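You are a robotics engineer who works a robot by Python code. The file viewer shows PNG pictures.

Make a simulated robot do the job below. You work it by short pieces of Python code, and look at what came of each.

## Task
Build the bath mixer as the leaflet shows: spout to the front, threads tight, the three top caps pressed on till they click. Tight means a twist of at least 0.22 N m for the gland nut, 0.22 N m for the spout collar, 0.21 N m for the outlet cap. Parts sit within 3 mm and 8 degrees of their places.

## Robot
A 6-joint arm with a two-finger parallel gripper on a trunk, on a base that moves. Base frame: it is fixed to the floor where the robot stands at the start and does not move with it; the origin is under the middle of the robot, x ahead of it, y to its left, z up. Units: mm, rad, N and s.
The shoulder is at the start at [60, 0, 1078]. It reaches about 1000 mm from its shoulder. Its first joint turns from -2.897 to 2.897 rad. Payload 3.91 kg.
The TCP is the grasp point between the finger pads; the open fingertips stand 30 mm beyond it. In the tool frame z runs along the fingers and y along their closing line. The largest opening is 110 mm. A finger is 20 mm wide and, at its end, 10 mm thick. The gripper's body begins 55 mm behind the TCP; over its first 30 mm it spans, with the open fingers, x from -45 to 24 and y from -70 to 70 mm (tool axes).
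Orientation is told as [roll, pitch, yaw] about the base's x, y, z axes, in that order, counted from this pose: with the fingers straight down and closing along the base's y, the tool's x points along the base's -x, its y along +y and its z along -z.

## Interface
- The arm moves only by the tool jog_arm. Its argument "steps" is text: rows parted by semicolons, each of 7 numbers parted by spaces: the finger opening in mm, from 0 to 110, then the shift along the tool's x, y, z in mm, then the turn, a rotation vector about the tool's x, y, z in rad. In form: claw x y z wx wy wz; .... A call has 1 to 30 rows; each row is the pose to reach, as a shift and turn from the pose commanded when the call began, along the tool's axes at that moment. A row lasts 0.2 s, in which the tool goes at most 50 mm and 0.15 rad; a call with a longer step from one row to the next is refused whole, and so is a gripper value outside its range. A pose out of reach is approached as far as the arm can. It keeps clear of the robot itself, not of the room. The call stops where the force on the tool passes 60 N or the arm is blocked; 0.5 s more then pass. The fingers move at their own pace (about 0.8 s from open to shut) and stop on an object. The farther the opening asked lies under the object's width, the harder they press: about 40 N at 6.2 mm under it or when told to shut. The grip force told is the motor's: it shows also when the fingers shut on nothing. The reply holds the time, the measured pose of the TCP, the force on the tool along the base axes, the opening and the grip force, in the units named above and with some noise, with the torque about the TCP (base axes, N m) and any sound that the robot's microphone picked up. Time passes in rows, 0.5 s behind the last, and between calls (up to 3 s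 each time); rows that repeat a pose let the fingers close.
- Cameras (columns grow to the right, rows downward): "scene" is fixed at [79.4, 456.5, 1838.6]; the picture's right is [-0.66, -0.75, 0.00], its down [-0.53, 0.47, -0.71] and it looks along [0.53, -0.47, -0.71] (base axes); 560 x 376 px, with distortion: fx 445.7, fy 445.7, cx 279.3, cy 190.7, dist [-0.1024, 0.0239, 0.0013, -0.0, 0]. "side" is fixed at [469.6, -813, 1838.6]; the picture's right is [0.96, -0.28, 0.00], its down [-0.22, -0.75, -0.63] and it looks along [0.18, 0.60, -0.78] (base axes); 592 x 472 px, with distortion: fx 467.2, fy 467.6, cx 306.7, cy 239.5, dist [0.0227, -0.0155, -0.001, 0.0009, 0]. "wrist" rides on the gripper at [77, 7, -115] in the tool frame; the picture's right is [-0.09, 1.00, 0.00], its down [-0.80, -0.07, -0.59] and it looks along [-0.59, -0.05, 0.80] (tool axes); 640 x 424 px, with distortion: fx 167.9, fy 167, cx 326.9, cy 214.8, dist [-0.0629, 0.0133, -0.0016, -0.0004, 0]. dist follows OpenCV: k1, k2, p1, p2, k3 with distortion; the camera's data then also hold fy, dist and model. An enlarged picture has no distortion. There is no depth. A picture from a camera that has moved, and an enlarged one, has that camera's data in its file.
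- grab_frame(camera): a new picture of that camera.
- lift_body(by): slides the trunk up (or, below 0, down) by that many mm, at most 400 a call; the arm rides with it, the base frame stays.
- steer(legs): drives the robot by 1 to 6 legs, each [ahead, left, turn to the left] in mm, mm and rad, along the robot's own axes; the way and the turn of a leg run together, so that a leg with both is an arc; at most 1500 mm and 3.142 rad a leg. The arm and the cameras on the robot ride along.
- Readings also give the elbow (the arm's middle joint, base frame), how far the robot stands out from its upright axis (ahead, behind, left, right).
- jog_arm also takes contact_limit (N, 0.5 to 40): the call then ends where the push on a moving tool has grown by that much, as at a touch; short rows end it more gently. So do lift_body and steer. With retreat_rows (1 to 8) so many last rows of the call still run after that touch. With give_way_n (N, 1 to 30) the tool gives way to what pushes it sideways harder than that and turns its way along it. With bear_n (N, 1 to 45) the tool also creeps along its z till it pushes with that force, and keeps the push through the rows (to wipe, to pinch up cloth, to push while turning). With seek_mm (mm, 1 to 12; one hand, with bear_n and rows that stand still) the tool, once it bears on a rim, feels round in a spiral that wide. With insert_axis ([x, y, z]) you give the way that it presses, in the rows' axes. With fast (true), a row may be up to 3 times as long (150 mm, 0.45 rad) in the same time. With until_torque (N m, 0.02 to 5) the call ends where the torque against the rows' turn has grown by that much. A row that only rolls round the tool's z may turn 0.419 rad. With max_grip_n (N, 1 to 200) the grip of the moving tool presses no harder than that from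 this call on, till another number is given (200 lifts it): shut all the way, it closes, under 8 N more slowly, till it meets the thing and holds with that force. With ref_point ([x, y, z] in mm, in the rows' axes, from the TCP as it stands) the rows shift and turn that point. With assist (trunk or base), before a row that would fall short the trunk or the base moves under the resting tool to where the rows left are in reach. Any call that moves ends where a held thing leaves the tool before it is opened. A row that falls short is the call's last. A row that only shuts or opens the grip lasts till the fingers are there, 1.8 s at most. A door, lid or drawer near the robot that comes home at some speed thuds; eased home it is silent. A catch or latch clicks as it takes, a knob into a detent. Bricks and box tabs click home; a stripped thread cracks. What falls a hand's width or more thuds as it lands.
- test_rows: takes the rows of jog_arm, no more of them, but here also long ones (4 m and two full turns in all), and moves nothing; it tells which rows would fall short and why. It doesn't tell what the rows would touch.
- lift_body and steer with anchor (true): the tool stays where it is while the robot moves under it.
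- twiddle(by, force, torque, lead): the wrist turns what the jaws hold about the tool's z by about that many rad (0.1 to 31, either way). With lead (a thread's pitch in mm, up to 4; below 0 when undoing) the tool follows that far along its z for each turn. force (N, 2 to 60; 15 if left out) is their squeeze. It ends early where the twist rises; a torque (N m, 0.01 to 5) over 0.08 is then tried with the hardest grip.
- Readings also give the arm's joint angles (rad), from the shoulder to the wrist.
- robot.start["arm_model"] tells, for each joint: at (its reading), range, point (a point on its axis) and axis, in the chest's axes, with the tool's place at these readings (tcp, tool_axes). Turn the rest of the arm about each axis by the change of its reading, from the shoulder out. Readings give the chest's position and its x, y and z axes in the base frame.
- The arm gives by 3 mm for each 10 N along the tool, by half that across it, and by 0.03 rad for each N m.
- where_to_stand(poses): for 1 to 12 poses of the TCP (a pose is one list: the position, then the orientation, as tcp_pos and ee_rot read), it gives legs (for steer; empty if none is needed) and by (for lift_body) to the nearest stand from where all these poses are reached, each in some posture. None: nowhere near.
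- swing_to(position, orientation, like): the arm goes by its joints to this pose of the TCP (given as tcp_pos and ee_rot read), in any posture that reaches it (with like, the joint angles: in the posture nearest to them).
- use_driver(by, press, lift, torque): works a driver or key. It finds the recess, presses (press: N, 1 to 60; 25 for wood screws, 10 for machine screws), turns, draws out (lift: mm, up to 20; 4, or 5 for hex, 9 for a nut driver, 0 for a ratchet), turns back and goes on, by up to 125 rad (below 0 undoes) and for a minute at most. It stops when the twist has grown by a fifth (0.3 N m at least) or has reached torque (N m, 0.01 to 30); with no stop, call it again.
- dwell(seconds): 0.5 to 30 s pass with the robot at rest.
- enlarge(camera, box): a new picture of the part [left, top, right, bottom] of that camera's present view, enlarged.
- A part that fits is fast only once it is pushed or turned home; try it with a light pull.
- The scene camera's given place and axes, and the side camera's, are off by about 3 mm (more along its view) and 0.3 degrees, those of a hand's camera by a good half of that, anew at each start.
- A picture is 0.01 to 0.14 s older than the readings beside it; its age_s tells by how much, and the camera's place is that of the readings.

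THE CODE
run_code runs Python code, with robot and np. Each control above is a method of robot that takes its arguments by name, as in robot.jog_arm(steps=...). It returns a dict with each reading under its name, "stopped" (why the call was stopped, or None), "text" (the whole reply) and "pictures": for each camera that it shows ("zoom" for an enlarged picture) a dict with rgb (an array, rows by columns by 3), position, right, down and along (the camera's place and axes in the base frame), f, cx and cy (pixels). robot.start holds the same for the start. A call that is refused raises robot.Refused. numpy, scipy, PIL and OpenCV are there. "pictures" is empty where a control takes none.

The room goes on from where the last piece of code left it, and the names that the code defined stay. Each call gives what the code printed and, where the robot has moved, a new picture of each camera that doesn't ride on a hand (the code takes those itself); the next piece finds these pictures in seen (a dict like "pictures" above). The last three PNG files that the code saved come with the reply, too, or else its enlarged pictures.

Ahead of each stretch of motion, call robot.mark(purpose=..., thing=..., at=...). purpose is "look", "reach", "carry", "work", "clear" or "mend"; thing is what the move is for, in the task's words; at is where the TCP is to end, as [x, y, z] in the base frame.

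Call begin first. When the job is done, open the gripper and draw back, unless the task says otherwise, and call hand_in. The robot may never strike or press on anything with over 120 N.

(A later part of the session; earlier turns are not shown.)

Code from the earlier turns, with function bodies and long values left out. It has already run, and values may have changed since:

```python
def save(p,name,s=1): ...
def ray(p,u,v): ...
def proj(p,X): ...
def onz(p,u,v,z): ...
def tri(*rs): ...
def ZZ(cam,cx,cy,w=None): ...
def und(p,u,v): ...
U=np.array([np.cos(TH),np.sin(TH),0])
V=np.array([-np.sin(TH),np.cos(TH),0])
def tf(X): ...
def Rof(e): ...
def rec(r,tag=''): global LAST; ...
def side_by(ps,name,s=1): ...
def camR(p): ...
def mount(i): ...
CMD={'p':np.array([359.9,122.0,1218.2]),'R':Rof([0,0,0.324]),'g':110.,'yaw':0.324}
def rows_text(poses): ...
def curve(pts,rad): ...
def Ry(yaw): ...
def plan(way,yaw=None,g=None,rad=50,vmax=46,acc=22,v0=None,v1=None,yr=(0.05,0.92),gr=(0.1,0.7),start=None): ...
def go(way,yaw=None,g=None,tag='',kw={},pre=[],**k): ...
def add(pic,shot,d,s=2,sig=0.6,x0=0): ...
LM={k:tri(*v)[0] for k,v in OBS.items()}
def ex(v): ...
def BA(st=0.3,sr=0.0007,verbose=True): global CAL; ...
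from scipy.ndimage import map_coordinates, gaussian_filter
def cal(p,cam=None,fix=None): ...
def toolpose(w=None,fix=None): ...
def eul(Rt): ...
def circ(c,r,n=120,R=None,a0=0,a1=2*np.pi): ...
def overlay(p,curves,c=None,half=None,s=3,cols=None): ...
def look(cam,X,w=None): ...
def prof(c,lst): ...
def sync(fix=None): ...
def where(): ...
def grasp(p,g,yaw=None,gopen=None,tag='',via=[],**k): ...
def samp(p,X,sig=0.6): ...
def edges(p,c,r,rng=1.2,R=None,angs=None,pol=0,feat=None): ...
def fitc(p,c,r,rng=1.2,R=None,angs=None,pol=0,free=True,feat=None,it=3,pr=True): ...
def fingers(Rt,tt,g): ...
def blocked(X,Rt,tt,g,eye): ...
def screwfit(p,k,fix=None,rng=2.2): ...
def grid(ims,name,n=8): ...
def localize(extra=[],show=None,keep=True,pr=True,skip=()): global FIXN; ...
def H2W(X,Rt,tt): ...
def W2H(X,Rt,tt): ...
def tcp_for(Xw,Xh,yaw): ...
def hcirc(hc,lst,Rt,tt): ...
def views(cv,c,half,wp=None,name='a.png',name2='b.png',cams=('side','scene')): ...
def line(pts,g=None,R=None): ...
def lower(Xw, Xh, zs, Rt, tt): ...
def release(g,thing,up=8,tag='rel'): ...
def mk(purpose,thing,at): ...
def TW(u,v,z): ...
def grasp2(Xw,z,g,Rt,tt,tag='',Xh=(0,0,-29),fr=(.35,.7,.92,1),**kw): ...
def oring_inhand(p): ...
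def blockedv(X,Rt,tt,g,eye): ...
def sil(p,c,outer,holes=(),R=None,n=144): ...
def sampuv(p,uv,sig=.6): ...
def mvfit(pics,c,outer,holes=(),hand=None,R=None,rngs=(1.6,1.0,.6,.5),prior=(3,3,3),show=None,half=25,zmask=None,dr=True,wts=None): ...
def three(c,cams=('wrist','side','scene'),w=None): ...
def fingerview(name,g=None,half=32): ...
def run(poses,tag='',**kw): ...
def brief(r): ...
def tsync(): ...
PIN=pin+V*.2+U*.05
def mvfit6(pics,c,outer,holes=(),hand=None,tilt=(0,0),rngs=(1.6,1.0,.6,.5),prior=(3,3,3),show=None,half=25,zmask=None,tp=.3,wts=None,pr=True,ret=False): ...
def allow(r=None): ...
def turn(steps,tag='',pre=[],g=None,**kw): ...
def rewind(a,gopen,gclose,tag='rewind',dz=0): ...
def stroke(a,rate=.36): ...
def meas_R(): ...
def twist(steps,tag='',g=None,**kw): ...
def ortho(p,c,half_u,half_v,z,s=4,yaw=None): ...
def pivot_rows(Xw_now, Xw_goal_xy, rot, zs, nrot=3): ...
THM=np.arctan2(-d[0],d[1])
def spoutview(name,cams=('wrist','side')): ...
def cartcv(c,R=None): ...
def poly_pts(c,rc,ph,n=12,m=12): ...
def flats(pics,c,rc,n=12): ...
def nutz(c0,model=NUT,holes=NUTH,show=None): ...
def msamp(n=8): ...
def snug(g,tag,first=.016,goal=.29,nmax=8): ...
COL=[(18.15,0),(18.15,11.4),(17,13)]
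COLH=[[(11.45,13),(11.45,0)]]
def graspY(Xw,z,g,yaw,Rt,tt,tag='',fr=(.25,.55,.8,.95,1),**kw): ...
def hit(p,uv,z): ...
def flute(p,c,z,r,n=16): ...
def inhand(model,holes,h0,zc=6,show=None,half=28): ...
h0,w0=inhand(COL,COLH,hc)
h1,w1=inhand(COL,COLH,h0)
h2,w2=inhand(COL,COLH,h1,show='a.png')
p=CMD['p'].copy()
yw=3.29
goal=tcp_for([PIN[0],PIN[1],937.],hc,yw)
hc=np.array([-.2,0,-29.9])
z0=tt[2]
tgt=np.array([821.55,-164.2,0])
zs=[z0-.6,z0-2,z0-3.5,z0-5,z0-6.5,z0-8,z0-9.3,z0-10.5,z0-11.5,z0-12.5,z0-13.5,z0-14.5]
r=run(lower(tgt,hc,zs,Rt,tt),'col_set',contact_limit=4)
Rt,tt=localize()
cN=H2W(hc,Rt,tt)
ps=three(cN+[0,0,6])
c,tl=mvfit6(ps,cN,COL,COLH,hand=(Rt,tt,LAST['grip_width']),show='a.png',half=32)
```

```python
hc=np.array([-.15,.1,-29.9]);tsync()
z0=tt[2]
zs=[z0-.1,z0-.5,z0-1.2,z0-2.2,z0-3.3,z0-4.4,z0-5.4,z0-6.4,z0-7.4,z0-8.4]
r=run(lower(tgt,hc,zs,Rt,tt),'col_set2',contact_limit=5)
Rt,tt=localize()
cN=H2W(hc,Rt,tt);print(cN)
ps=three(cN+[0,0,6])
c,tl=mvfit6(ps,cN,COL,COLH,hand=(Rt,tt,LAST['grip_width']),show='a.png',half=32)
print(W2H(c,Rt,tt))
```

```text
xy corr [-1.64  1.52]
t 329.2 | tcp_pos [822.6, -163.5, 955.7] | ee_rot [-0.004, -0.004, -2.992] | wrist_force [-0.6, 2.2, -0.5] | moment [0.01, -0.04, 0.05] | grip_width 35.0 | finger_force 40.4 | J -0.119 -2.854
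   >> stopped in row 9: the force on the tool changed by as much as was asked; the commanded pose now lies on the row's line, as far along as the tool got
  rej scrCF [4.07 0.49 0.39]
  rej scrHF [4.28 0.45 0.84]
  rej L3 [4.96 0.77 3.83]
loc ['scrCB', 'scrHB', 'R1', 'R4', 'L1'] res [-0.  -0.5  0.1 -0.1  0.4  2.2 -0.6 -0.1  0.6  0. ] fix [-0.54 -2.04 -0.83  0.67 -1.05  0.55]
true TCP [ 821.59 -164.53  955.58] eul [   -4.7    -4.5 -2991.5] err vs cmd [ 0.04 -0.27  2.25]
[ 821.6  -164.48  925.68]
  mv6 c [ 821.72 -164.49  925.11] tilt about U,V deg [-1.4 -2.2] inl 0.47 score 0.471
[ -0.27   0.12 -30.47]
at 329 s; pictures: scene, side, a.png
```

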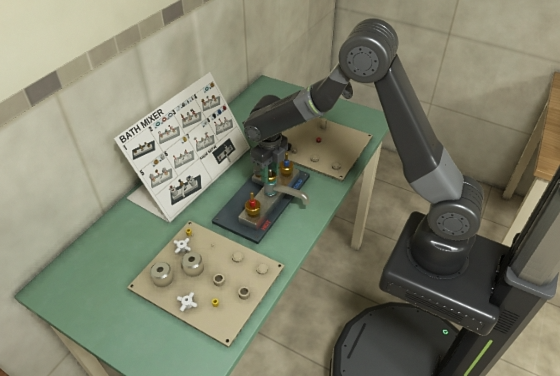

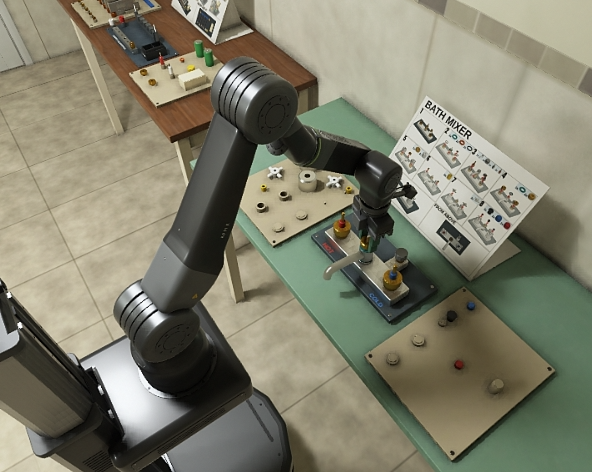

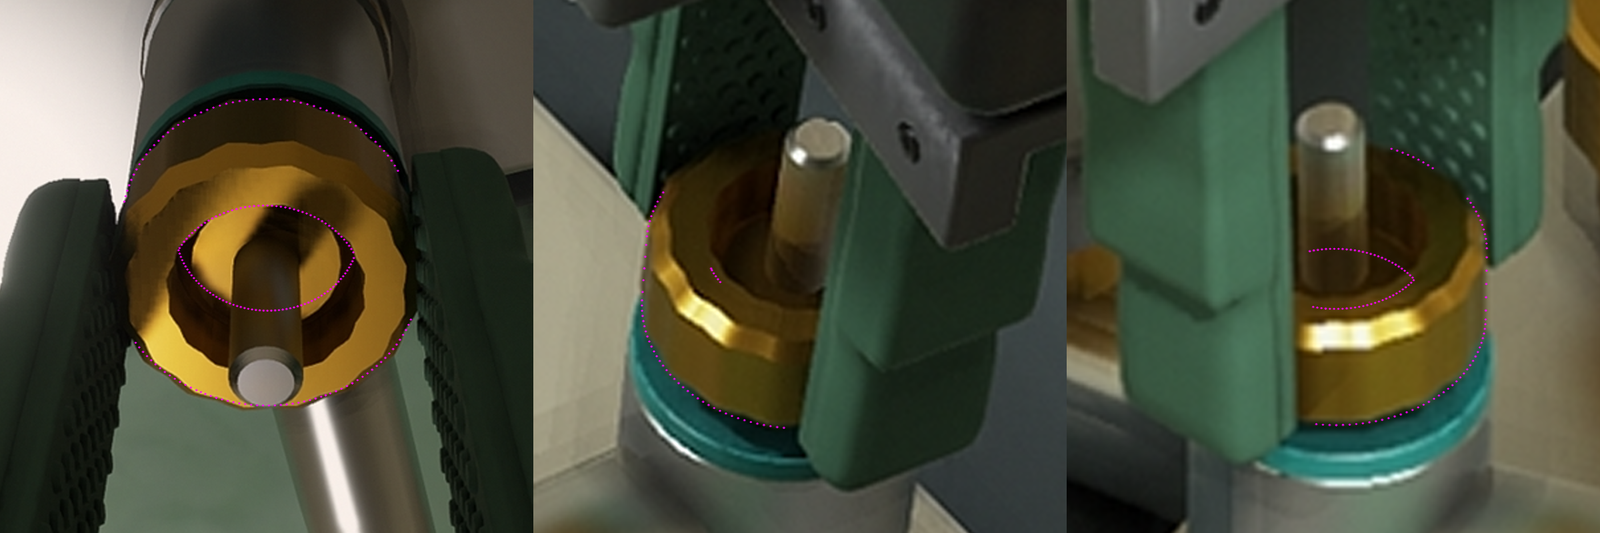

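```python
COLH2=[[(11.45,13)]]
c,tl=mvfit6(ps,cN,COL,COLH2,hand=(Rt,tt,LAST['grip_width']))
tsync()
mk('work','spout collar',CMD['p']-[0,0,1.4])
r=turn([0]+stroke(5.6,.36),'col1',bear_n=6,until_torque=.15)
cN,Rt,tt=nutz(c-[0,0,1.3],COL,COLH2,show='a.png')
spoutview('b.png',cams=('side','scene'))
```

```text
mv6 c [ 821.63 -164.38  925.3 ] tilt about U,V deg [-0.5 -2. ] inl 0.51 score 0.500
t 333.3 | tcp_pos [822.8, -163.7, 954.8] | ee_rot [-0.002, 0.0, -2.303] | wrist_force [-2.7, 2.6, 3.7] | moment [0.05, -0.01, 0.03] | grip_width 35.0 | finger_force 40.0 | J -0.119 2.745
turned 5.60  yaw -2.310 allow [0.175, -5.76]
  mv6 c [ 821.76 -164.32  924.33] tilt about U,V deg [-0.4 -0.6] inl 0.48 score 0.524
  TCP [ 821.75 -164.51  953.92] tips above part bottom -0.4
at 333 s; pictures: scene, side, a.png, b.png
```

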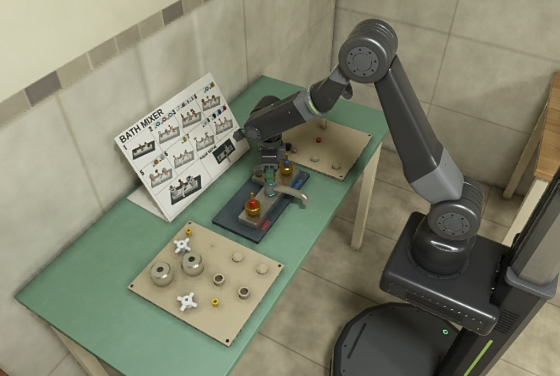

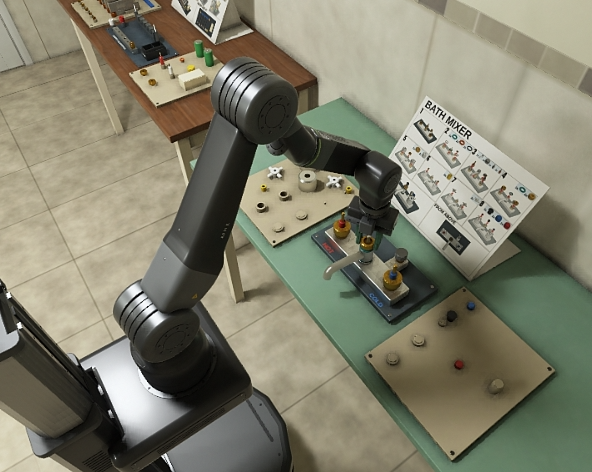

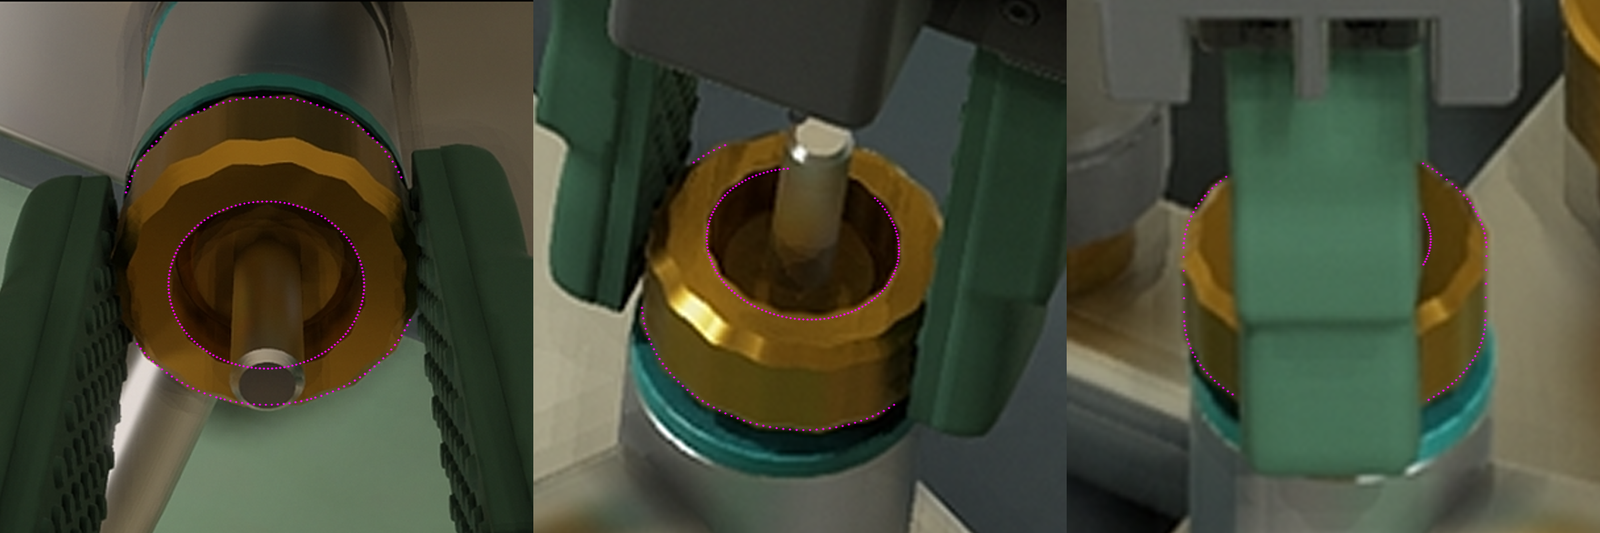

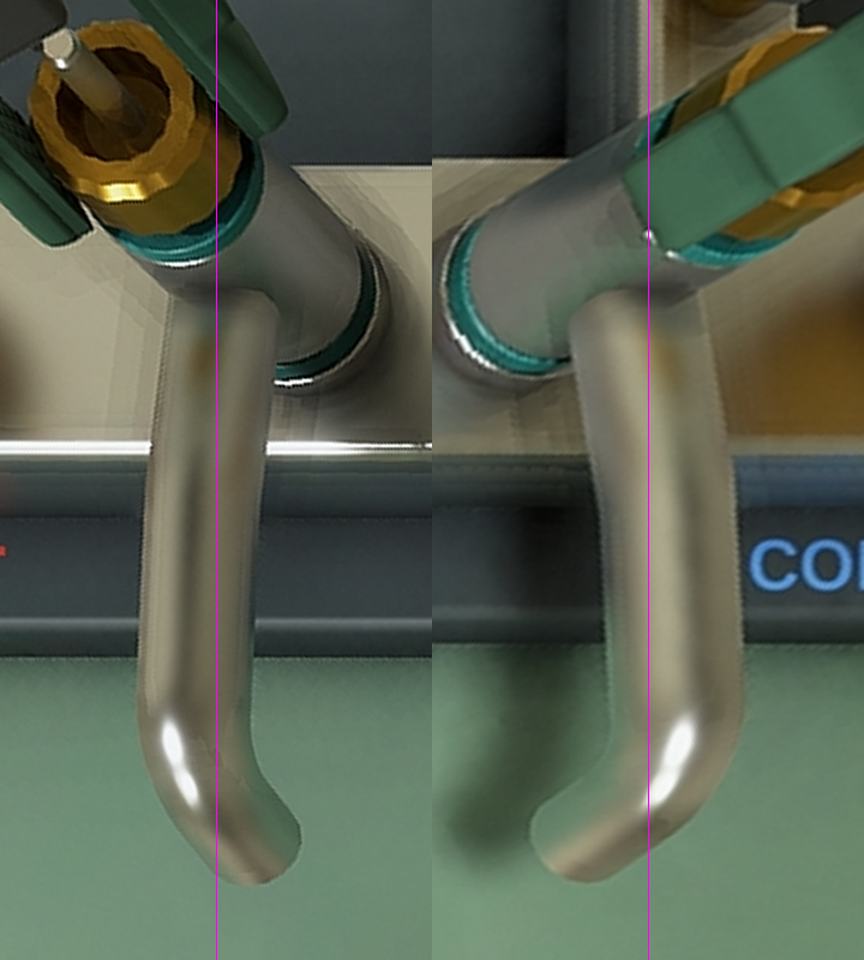

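```python
def spoutaz(pr=True):
    out=[]
    for k in ('side','scene'):
        p=cal(look(k,PIN-U*55-[0,0,60],110));im=ortho(p,PIN-U*55,100,45,899,yaw=THM).astype(float)
        rows=im[555:590].mean(0);gx=np.linalg.norm(np.gradient(gaussian_filter(rows,(1,0)),axis=0),axis=1)
        green=(rows[:,1]-rows[:,0])>18
        idx=np.where(~green)[0];idx=idx[(idx>40)&(idx<320)]
        out.append(((idx.min()+idx.max())/2-180)/4)
    if pr: print('spout offsets mm (side, scene)',np.round(out,2))
    return np.array(out)
sp0=spoutaz()
for k in range(3):
    tsync();mk('work','spout collar',CMD['p']+[0,0,0])
    a=5.236;above=tt[2]-30-cN[2]
    rewind(a,45,32.9,dz=float(np.clip((1.5 if k==0 else 1.0)+3.4-above,.5,5.3)))
    localize(pr=False);tsync()
    r=turn(stroke(a,.33),'col%d'%(k+2),bear_n=3,until_torque=.12)
    z0=cN[2]
    cN,Rt,tt=nutz(cN-[0,0,1.25],COL,COLH2,show='a.png')
    spoutaz()
    if r['stopped'] or z0-cN[2]<.7: break
```

```text
spout offsets mm (side, scene) [-5.12 -4.62]
t 338.9 | tcp_pos [822.3, -164.7, 956.5] | ee_rot [-0.003, -0.003, 2.927] | wrist_force [-0.3, 1.7, 1.9] | moment [0.02, -0.02, -0.04] | grip_width 35.4 | finger_force 15.0 | J -0.119 -2.485
   >> mean force: [0.38, 0.58, -0.18]
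t 342.9 | tcp_pos [822.2, -163.6, 956.0] | ee_rot [0.002, -0.003, -2.306] | wrist_force [-2.5, 1.4, 1.5] | moment [0.01, -0.04, 0.05] | grip_width 35.3 | finger_force 14.4 | J -0.12 2.752
turned 5.24  yaw -2.310 allow [0.175, -5.76]
  mv6 c [ 821.72 -164.5   923.22] tilt about U,V deg [-0.8  0.1] inl 0.43 score 0.522
  TCP [ 821.65 -164.6   955.07] tips above part bottom 1.9
spout offsets mm (side, scene) [-5.12 -4.75]
t 347.7 | tcp_pos [822.3, -162.9, 958.3] | ee_rot [-0.003, 0.003, 2.932] | wrist_force [-0.7, 2.1, 1.8] | moment [0.06, 0.0, 0.0] | grip_width 35.3 | finger_force 15.3 | J -0.119 -2.489
   >> mean force: [-0.27, 0.6, 0.56]
t 351.9 | tcp_pos [821.0, -163.6, 957.2] | ee_rot [-0.004, 0.001, -2.309] | wrist_force [-2.1, 1.5, 2.6] | moment [0.02, -0.05, 0.03] | grip_width 35.3 | finger_force 14.6 | J -0.119 2.747
turned 5.24  yaw -2.310 allow [0.175, -5.76]
  mv6 c [ 821.6  -164.38  921.86] tilt about U,V deg [ 0.4 -0.2] inl 0.40 score 0.527
  TCP [ 821.56 -164.81  956.19] tips above part bottom 4.3
spout offsets mm (side, scene) [-5.12 -4.75]
t 356.9 | tcp_pos [821.9, -163.9, 957.6] | ee_rot [0.0, -0.004, 2.929] | wrist_force [-0.3, 0.8, -0.1] | moment [-0.01, -0.03, -0.03] | grip_width 35.3 | finger_force 15.6 | J -0.119 -2.485
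   >> mean force: [-0.36, 0.42, 0.15]
t 360.9 | tcp_pos [821.4, -163.9, 955.4] | ee_rot [0.0, 0.001, -2.305] | wrist_force [-2.8, 1.5, 2.3] | moment [-0.02, -0.02, 0.04] | grip_width 35.3 | finger_force 15.3 | J -0.119 2.749
turned 5.24  yaw -2.310 allow [0.175, -5.76]
  mv6 c [ 821.91 -164.32  920.68] tilt about U,V deg [-0.6 -0.7] inl 0.46 score 0.525
  TCP [ 821.48 -164.8   954.32] tips above part bottom 3.6
spout offsets mm (side, scene) [-6.25 -4.38]
at 361 s; pictures: scene, side, a.png
```

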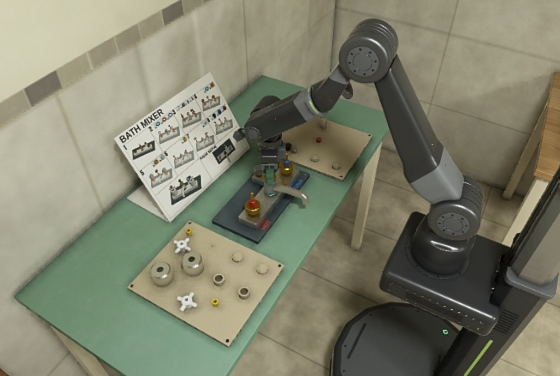

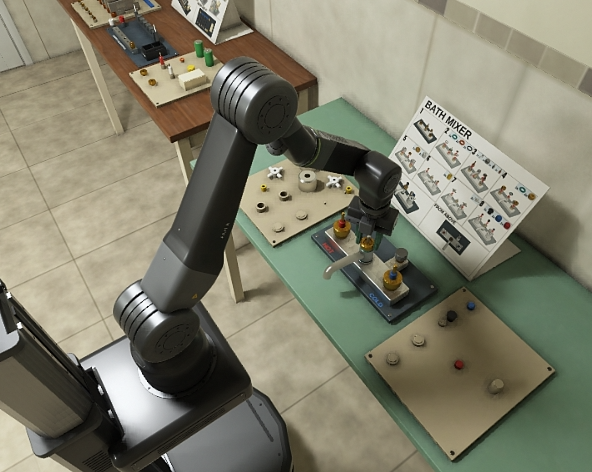

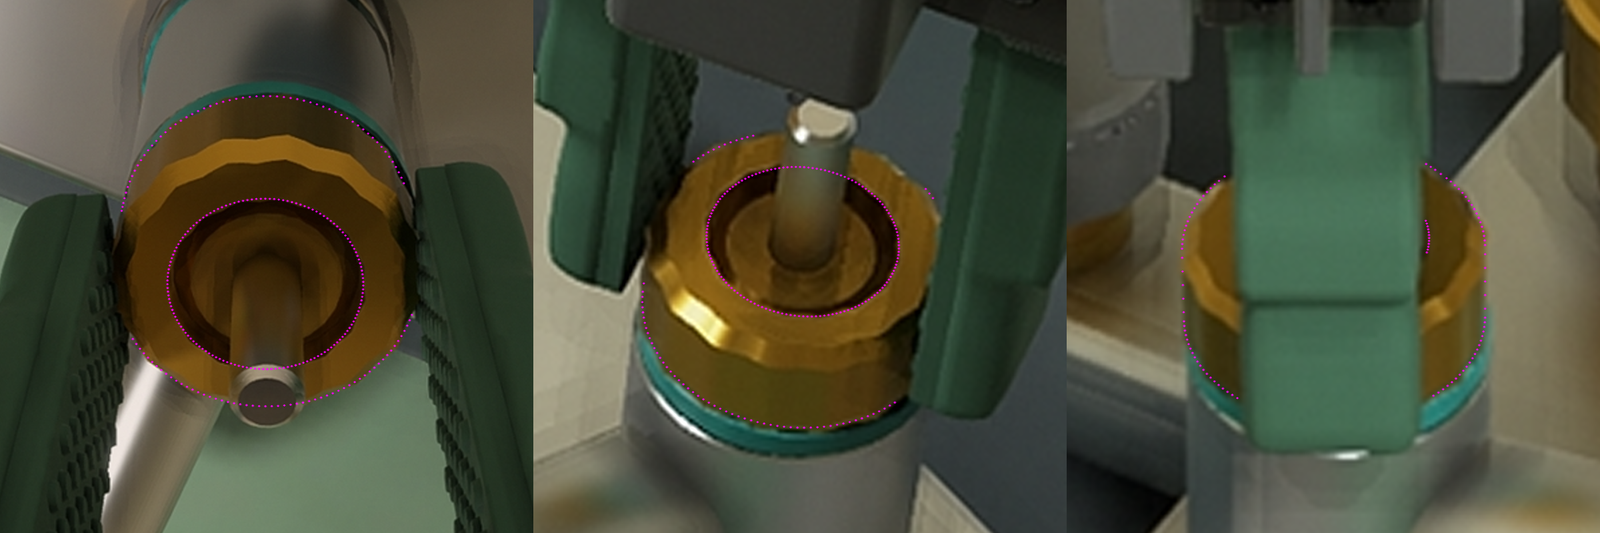

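```python
def spoutaz(pr=True):
    out=[];ks=[]
    for k,side,ex_ in (('side',0,-1),('scene',1,1)):
        p=cal(look(k,PIN-U*55-[0,0,60],110));im=ortho(p,PIN-U*55,100,45,899,yaw=THM).astype(float)
        rows=im[560:590].mean(0);q=gaussian_filter(rows[:,1]-rows[:,0],1);idx=np.where(q<20)[0];idx=idx[(idx>20)&(idx<340)]
        X=PIN-U*89;X[2]=907;d=p['position']-X;kk=d@V/d[2];ks.append(kk)
        e=(idx.min() if side==0 else idx.max());out.append((e-180)/4-ex_*10.6*np.hypot(1,kk))
    v,dz=np.linalg.solve([[-1,ks[0]],[-1,ks[1]]],out)
    if pr: print('spout: off-axis %.2f mm = %.1f deg, z %.1f'%(v,np.degrees(v/89),899+dz))
    return v,dz
spoutaz()
tsync();mk('work','spout collar',CMD['p']-[0,0,1])
a=5.236;above=tt[2]-30-cN[2]
rewind(a,45,32.9,dz=float(np.clip(1.0+3.6-above,.5,3)))
localize(pr=False);tsync()
r=turn([.12,.25,.3,.3,.22,.11],'col5a',bear_n=3,until_torque=.15)
cN,Rt,tt=nutz(cN-[0,0,.3],COL,COLH2,show='a.png')
spoutaz();spoutview('b.png',cams=('side','scene'))
```

```text
spout: off-axis 1.10 mm = 0.7 deg, z 908.5
t 366.8 | tcp_pos [821.5, -163.6, 955.0] | ee_rot [0.003, -0.004, 2.931] | wrist_force [-1.1, 0.1, -0.3] | moment [0.05, -0.03, -0.05] | grip_width 35.3 | finger_force 15.3 | J -0.12 -2.487
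   >> mean force: [-0.1, 0.19, 0.14]
t 368.4 | tcp_pos [822.1, -164.5, 954.9] | ee_rot [0.003, 0.0, 1.627] | wrist_force [-2.0, 0.0, 5.1] | moment [0.03, -0.01, 0.04] | grip_width 35.3 | finger_force 15.5 | J -0.12 -1.183
turned 1.30  yaw 1.626 allow [4.189, -1.745]
  mv6 c [ 821.81 -164.44  920.34] tilt about U,V deg [-1.5  1.3] inl 0.38 score 0.462
  TCP [ 822.35 -163.5   953.84] tips above part bottom 3.5
spout: off-axis 1.98 mm = 1.3 deg, z 909.2
at 368 s; pictures: scene, side, a.png, b.png
```

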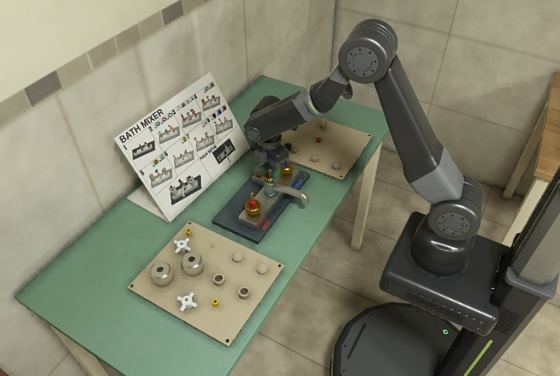

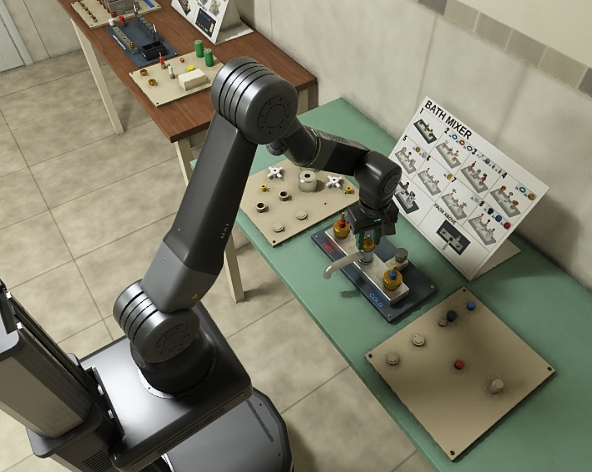

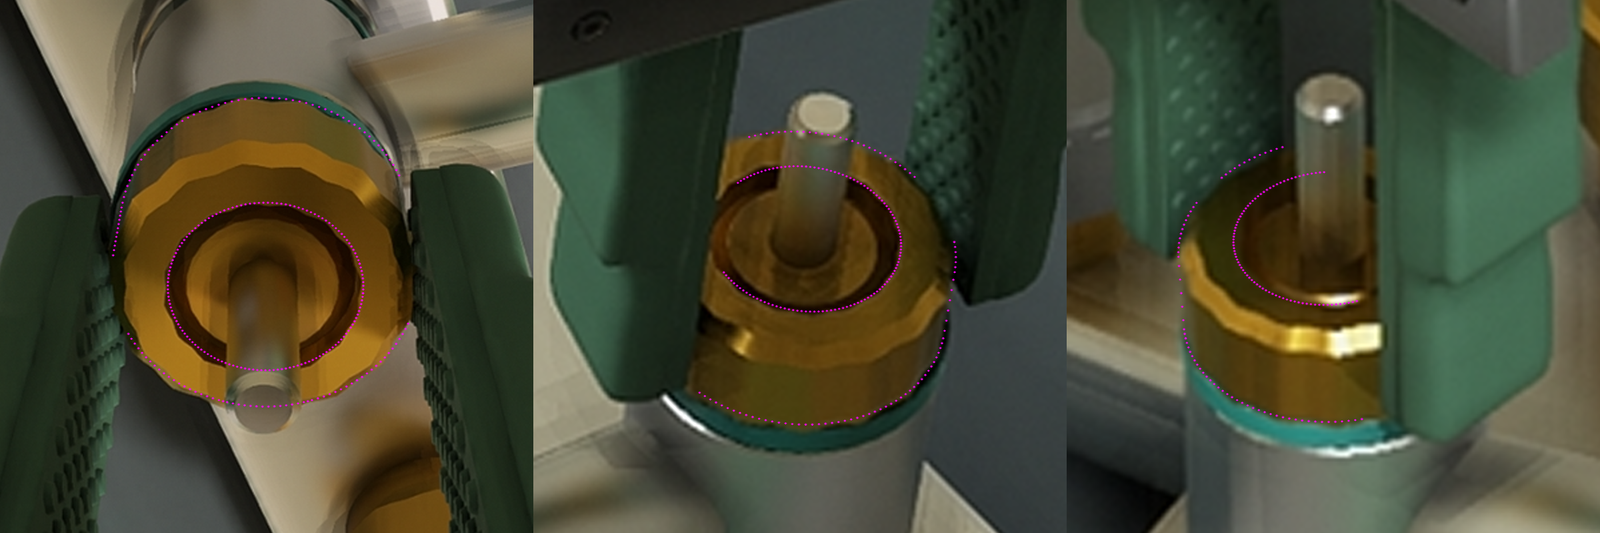

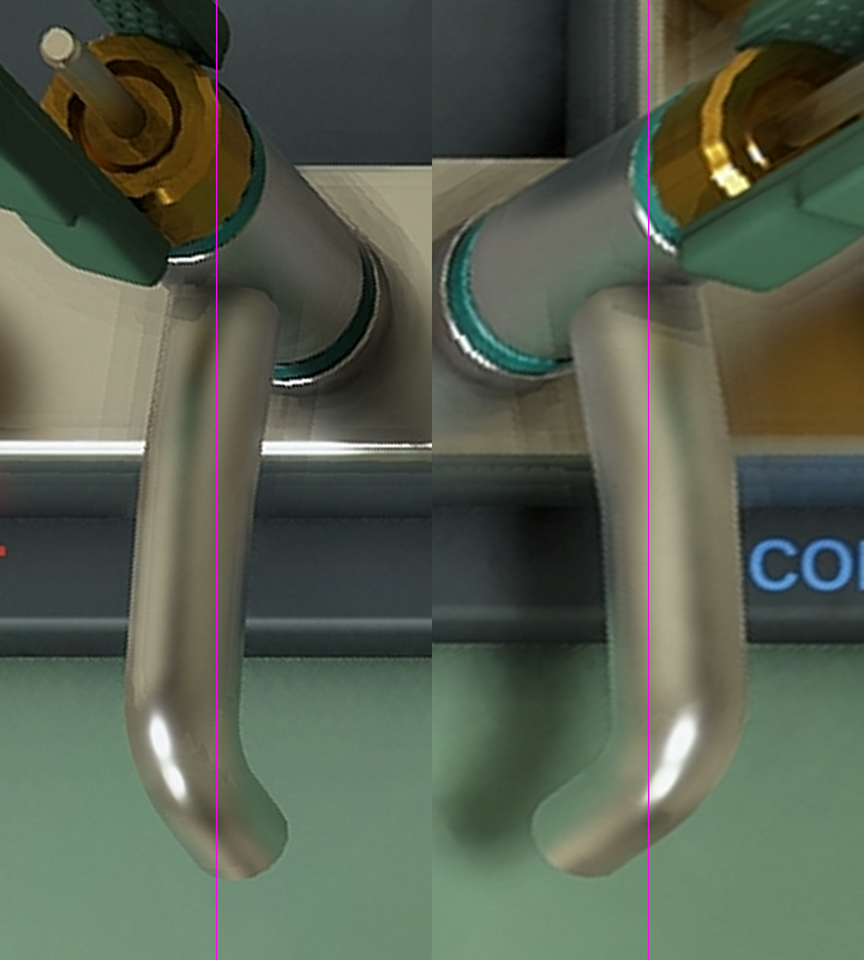

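```python
tsync()
r=turn([.12,.25,.3,.3,.3,.3,.2,.14,.09]+[.05]*20,'col5b',bear_n=3,until_torque=.18)
print(r['text'])
cN,Rt,tt=nutz(cN-[0,0,.5],COL,COLH2,show='a.png')
spoutaz();spoutview('b.png',cams=('side','scene'))
```

```text
t 373.5 | tcp_pos [822.2, -164.0, 953.3] | ee_rot [0.002, 0.004, -0.951] | wrist_force [-0.2, 1.4, -0.2] | moment [0.0, -0.04, -0.15] | grip_width 35.3 | finger_force 15.3 | J -0.119 1.389
   >> stopped in row 21: the torque grew by the amount asked; the commanded pose is now the measured one
turned 2.58  yaw -0.949 allow [1.571, -4.363]
t: 373.5
tcp_pos: [822.2, -164.0, 953.3]
ee_rot: [0.002, 0.004, -0.951]
wrist_force: [-0.2, 1.4, -0.2]
moment: [0.0, -0.04, -0.15]
grip_width: 35.3
finger_force: 15.3
joint angles: [-0.119, 0.766, 0.0, 1.473, 0.005, 0.897, 1.389]
elbow: [565.9, -213.8, 1423.0]
joints allow a turn about the tool's z of: [1.571, -4.363]
trunk travel left (down, up): [-493.0, 47.0]
robot x, y, heading: [268.6, -346.4, 0.323]
stands out: [640.0, 280.0, 280.0, 280.0]
chest position: [273.4, -344.9, 1077.0]
chest axes: [[0.9479, 0.3186, -0.0015], [-0.3186, 0.9479, -0.0002], [0.0013, 0.0007, 1.0]]
stopped in row 21: the torque grew by the amount asked; the commanded pose is now the measured one
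  mv6 c [ 821.64 -164.56  919.5 ] tilt about U,V deg [1.  0.2] inl 0.49 score 0.469
  TCP [ 821.59 -164.64  953.66] tips above part bottom 4.2
spout: off-axis 3.63 mm = 2.3 deg, z 910.8
at 373 s; pictures: scene, side, a.png, b.png
```

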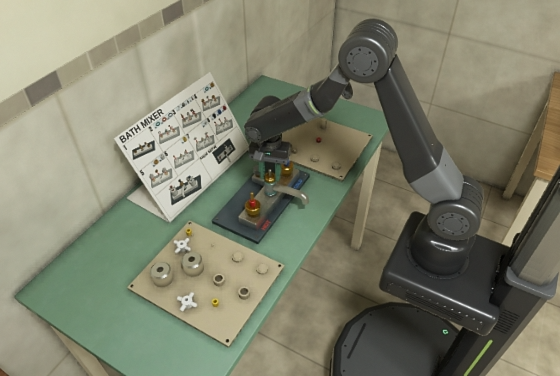

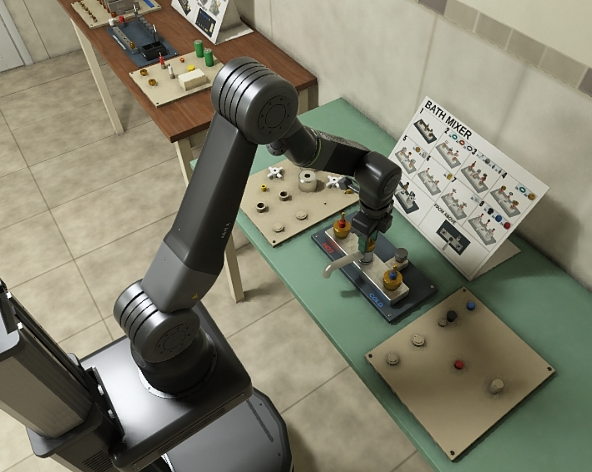

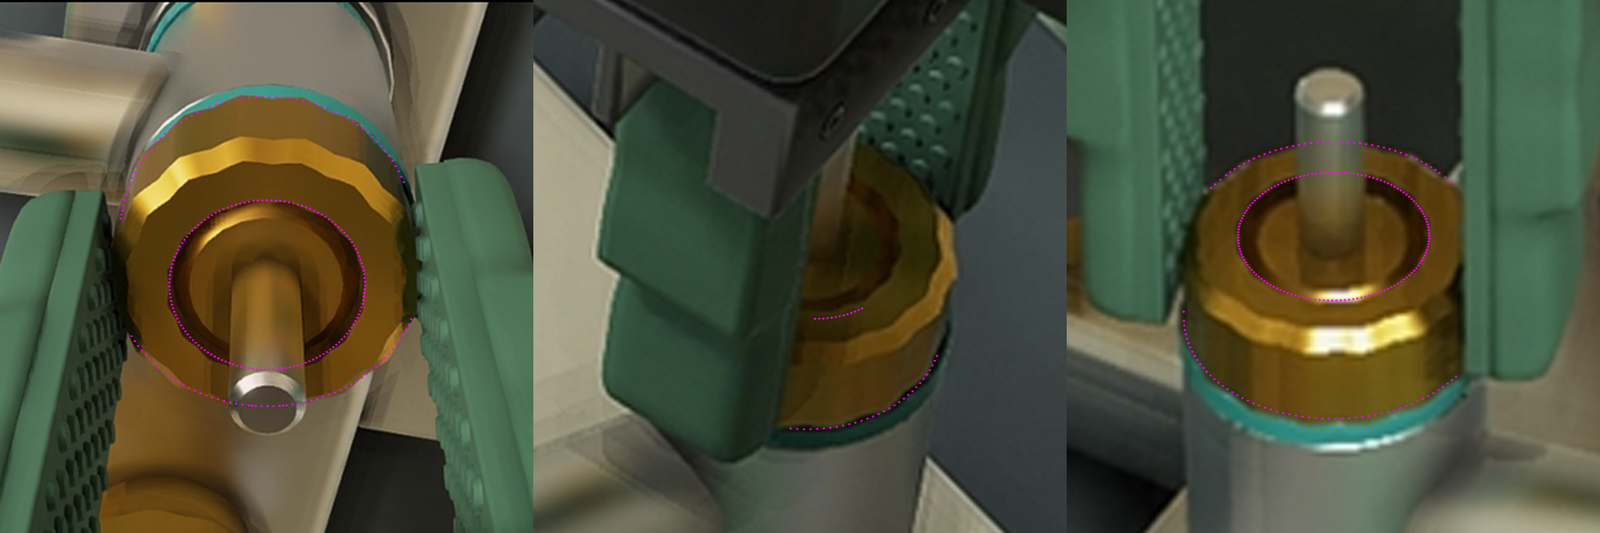

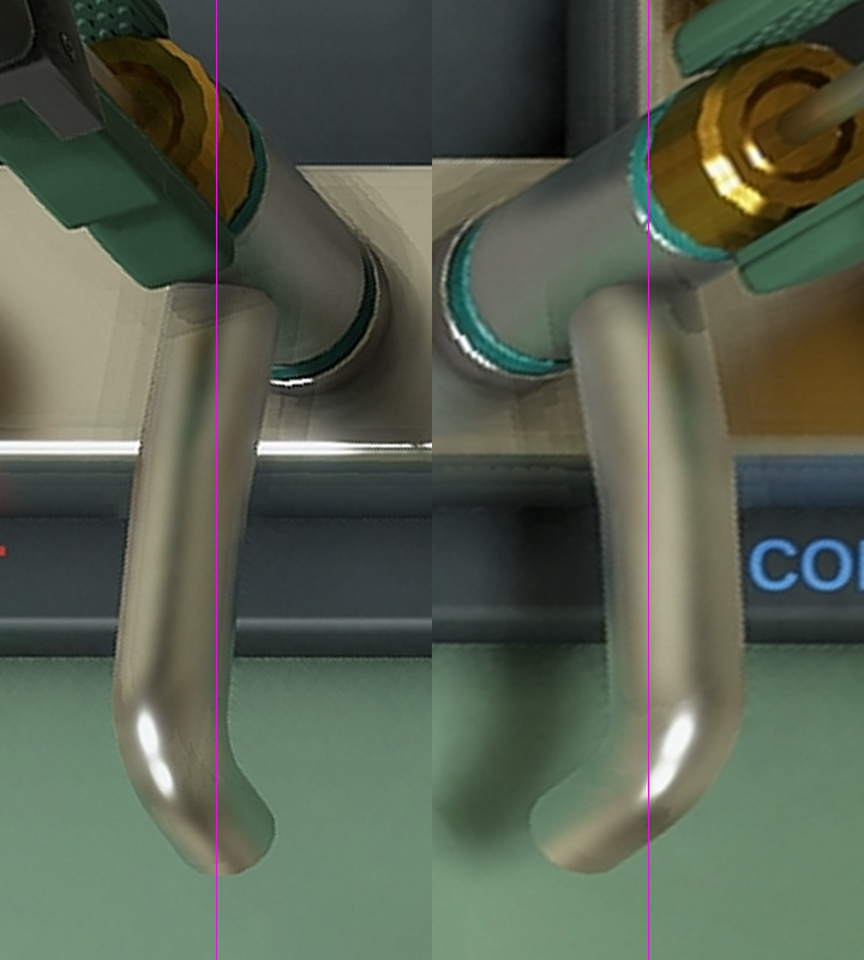

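```python
CMD['R']=meas_R();tsync()
mk('work','spout collar',CMD['p'])
r=snug(30.8,'col_snug',first=.027,goal=.31,nmax=6)
ms=msamp(1)
spoutaz()
```

```text
t 374.8 | tcp_pos [822.2, -164.0, 953.3] | ee_rot [0.002, 0.005, -0.957] | wrist_force [-0.6, 1.2, 1.8] | moment [-0.07, 0.13, 0.25] | grip_width 34.9 | finger_force 23.2 | J -0.119 1.396
J7 moved 0.007  yaw -0.976 allow [1.571, -4.363]
t 375.7 | tcp_pos [822.2, -164.0, 953.3] | ee_rot [0.002, 0.003, -0.968] | wrist_force [-3.3, -0.8, -0.8] | moment [0.02, -0.01, 0.2] | grip_width 34.9 | finger_force 23.4 | J -0.119 1.408
J7 moved 0.012  yaw -0.984 allow [1.571, -4.363]
t 376.6 | tcp_pos [822.3, -164.0, 953.3] | ee_rot [0.002, 0.004, -0.98] | wrist_force [-1.5, 0.2, 2.8] | moment [0.01, 0.0, 0.27] | grip_width 34.9 | finger_force 23.4 | J -0.119 1.419
J7 moved 0.011  yaw -0.994 allow [1.571, -4.363]
t 377.5 | tcp_pos [822.3, -164.0, 953.3] | ee_rot [0.002, 0.004, -0.982] | wrist_force [-1.6, 0.0, -0.9] | moment [0.02, -0.1, 0.27] | grip_width 34.9 | finger_force 23.2 | J -0.119 1.421
J7 moved 0.002  yaw -1.002 allow [1.571, -4.363]
t 378.4 | tcp_pos [822.3, -164.0, 953.3] | ee_rot [0.002, 0.006, -0.993] | wrist_force [1.5, -0.1, -0.7] | moment [0.04, 0.04, 0.27] | grip_width 34.9 | finger_force 23.8 | J -0.119 1.433
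J7 moved 0.012  yaw -1.010 allow [1.571, -4.363]
t 379.3 | tcp_pos [822.2, -164.0, 953.3] | ee_rot [0.002, 0.002, -1.005] | wrist_force [2.5, -1.4, -0.5] | moment [-0.06, 0.05, 0.32] | grip_width 34.9 | finger_force 23.3 | J -0.119 1.445
J7 moved 0.012  yaw -1.018 allow [1.571, -4.363]
Mz [0.22] mean [-0.11  0.17  0.22] sd [0. 0. 0.] J7 1.447 w 34.9 23.6
spout: off-axis 3.78 mm = 2.4 deg, z 911.0
at 380 s; pictures: scene, side, 1623_zoom.png, 1625_zoom.png
```

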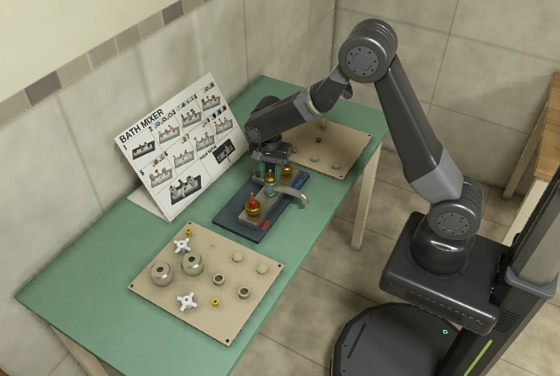

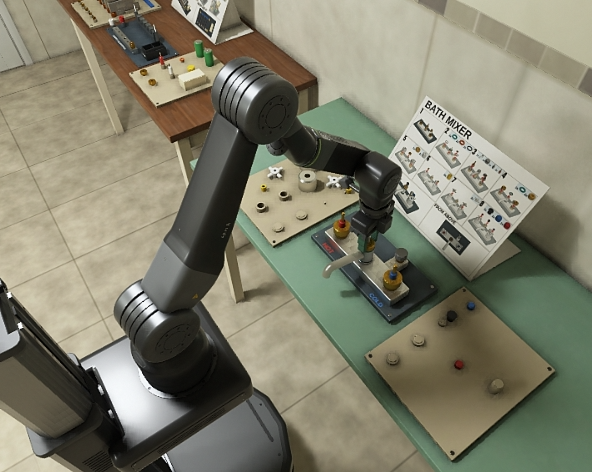

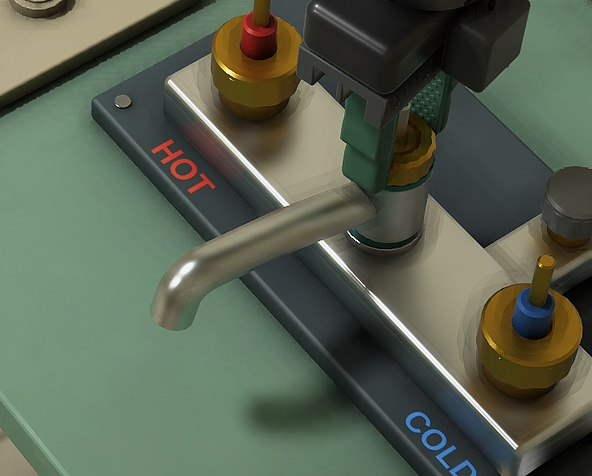

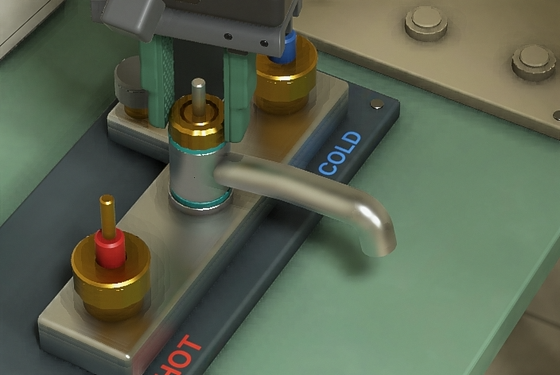

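```python
r=twist([.009,.009,.009,.009,0],'col_snug2')
ms=msamp(1)
spoutaz()
# shrouds from the fixed cameras
cs={}
for k in ('shrA','shrB'):
    c0=LM[k]-[0,0,21];ps=three(c0,cams=('side','scene'));cs[k]=ps
side_by([overlay(p,[circ(LM[k],24),circ(LM[k]-[0,0,43.3],27)],LM[k]-[0,0,21],45) for k in cs for p in cs[k]][:2],'a.png')
side_by([overlay(p,[circ(LM[k],24),circ(LM[k]-[0,0,43.3],27)],LM[k]-[0,0,21],45) for k in cs for p in cs[k]][2:],'b.png')
```

```text
t 380.9 | tcp_pos [822.2, -164.0, 953.3] | ee_rot [0.001, 0.003, -1.035] | wrist_force [-0.6, -0.7, 0.2] | moment [0.05, -0.14, 0.31] | grip_width 34.9 | finger_force 23.5 | J -0.119 1.475
J7 moved 0.030  yaw -1.054 allow [1.396, -4.363]
Mz [0.28] mean [ 0.02 -0.01  0.28] sd [0. 0. 0.] J7 1.477 w 34.9 23.4
spout: off-axis 3.88 mm = 2.5 deg, z 910.8
at 381 s; pictures: scene, side, a.png, b.png
```

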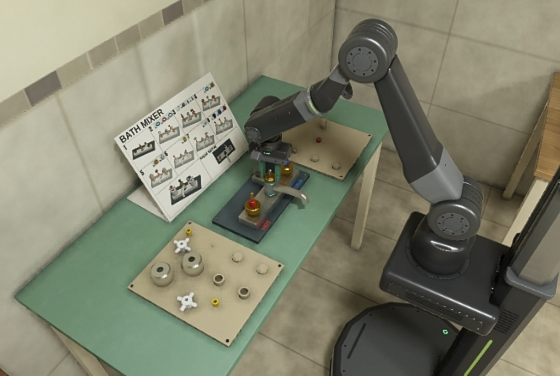

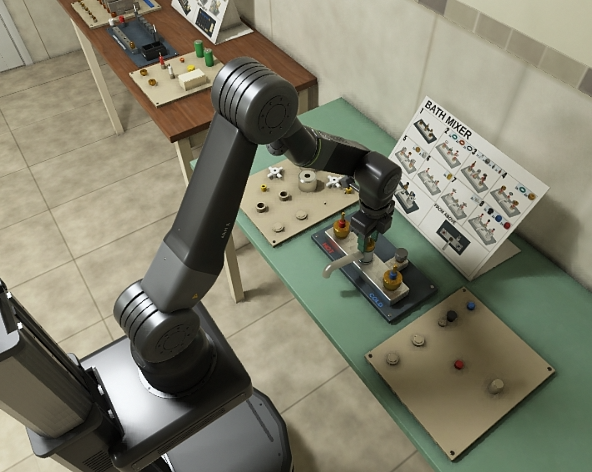

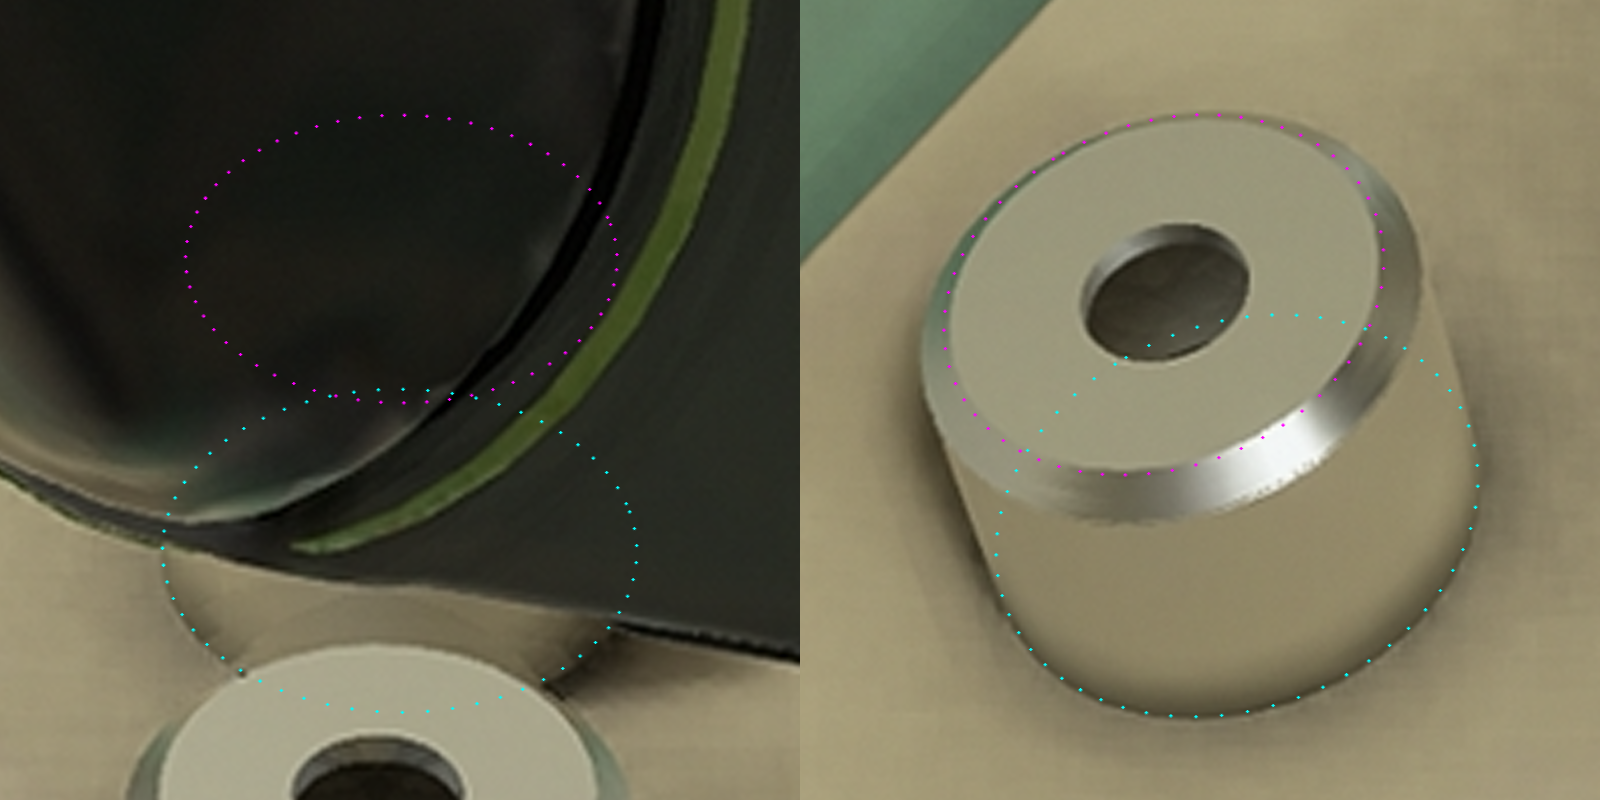

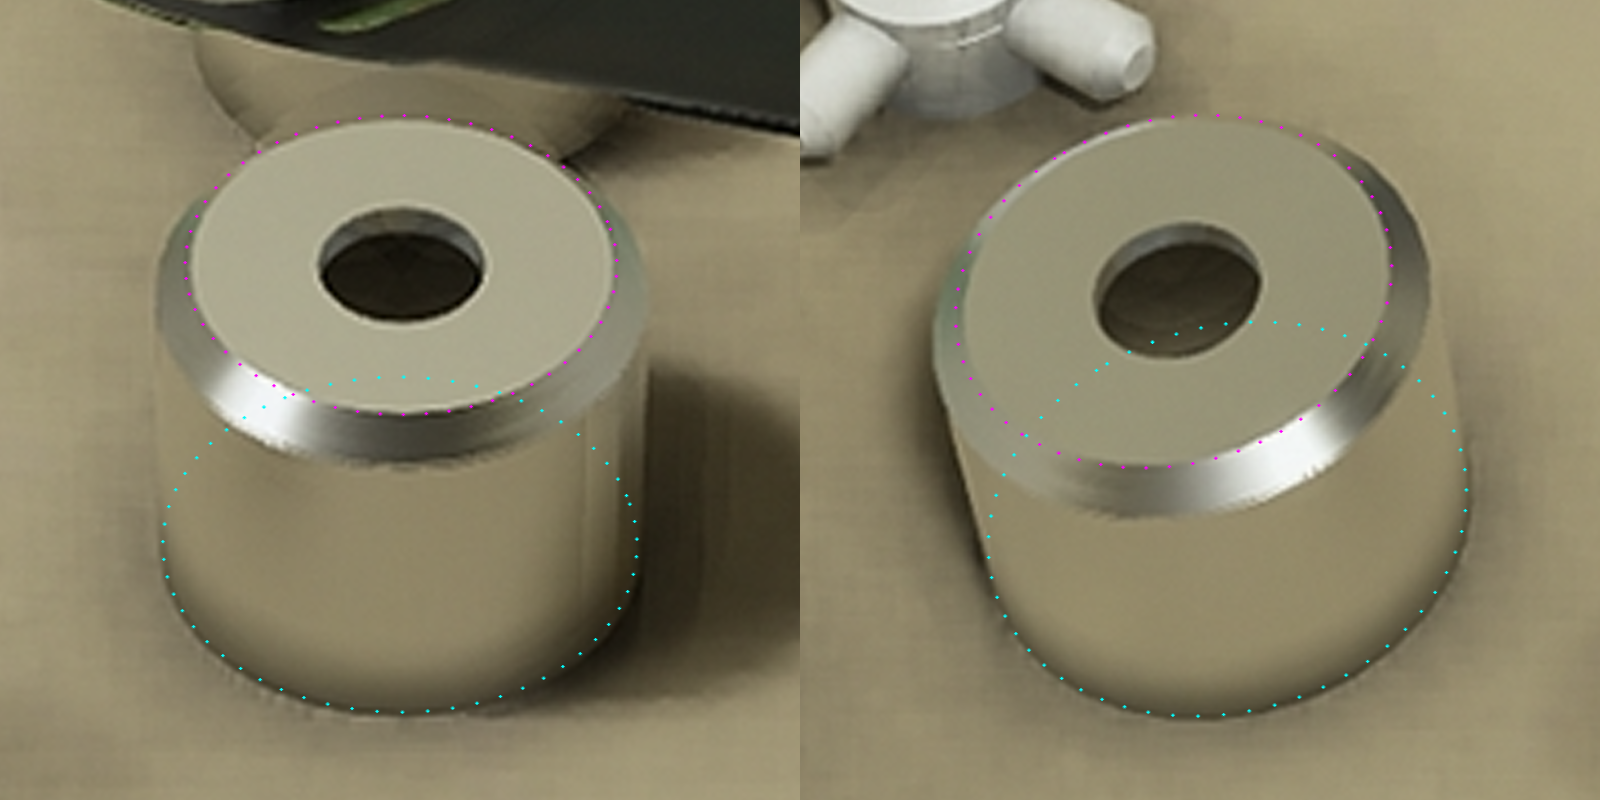

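```python
r=twist([.011,.011,.011,.011,.008,0],'col_snug3')
ms=msamp(1)
spoutaz()
SHR=[(27.1,0),(27.1,39.5),(23.5,43.3)];SHRH=[[(9.2,43.3)]]
cSB=mvfit(cs['shrB'],LM['shrB']-[0,0,43.3],SHR,SHRH,show='a.png',half=45)
for p in cs['shrB']: fitc(p,cSB+[0,0,43.3],9.2);fitc(p,cSB+[0,0,43.3],23.5)
```

```text
t 382.7 | tcp_pos [822.3, -164.0, 953.2] | ee_rot [-0.002, 0.004, -1.084] | wrist_force [0.9, -1.3, -0.4] | moment [-0.01, -0.06, 0.42] | grip_width 34.9 | finger_force 22.9 | J -0.12 1.525
J7 moved 0.050  yaw -1.106 allow [1.396, -4.538]
Mz [0.33] mean [ 0.06 -0.14  0.33] sd [0. 0. 0.] J7 1.531 w 34.9 23.8
spout: off-axis 3.88 mm = 2.5 deg, z 910.8
  mv c [763.08 164.31 831.56] dr 0.28 inl 0.58
  fit c [763.18 164.45 874.86] r 9.23 mad 0.059 inl 0.95
  fit c [763.21 164.48 874.86] r 23.44 mad 0.067 inl 0.91
  fit c [762.89 164.24 874.86] r 9.22 mad 0.049 inl 0.93
  fit c [762.9  164.2  874.86] r 23.40 mad 0.052 inl 0.86
at 383 s; pictures: scene, side, a.png
```

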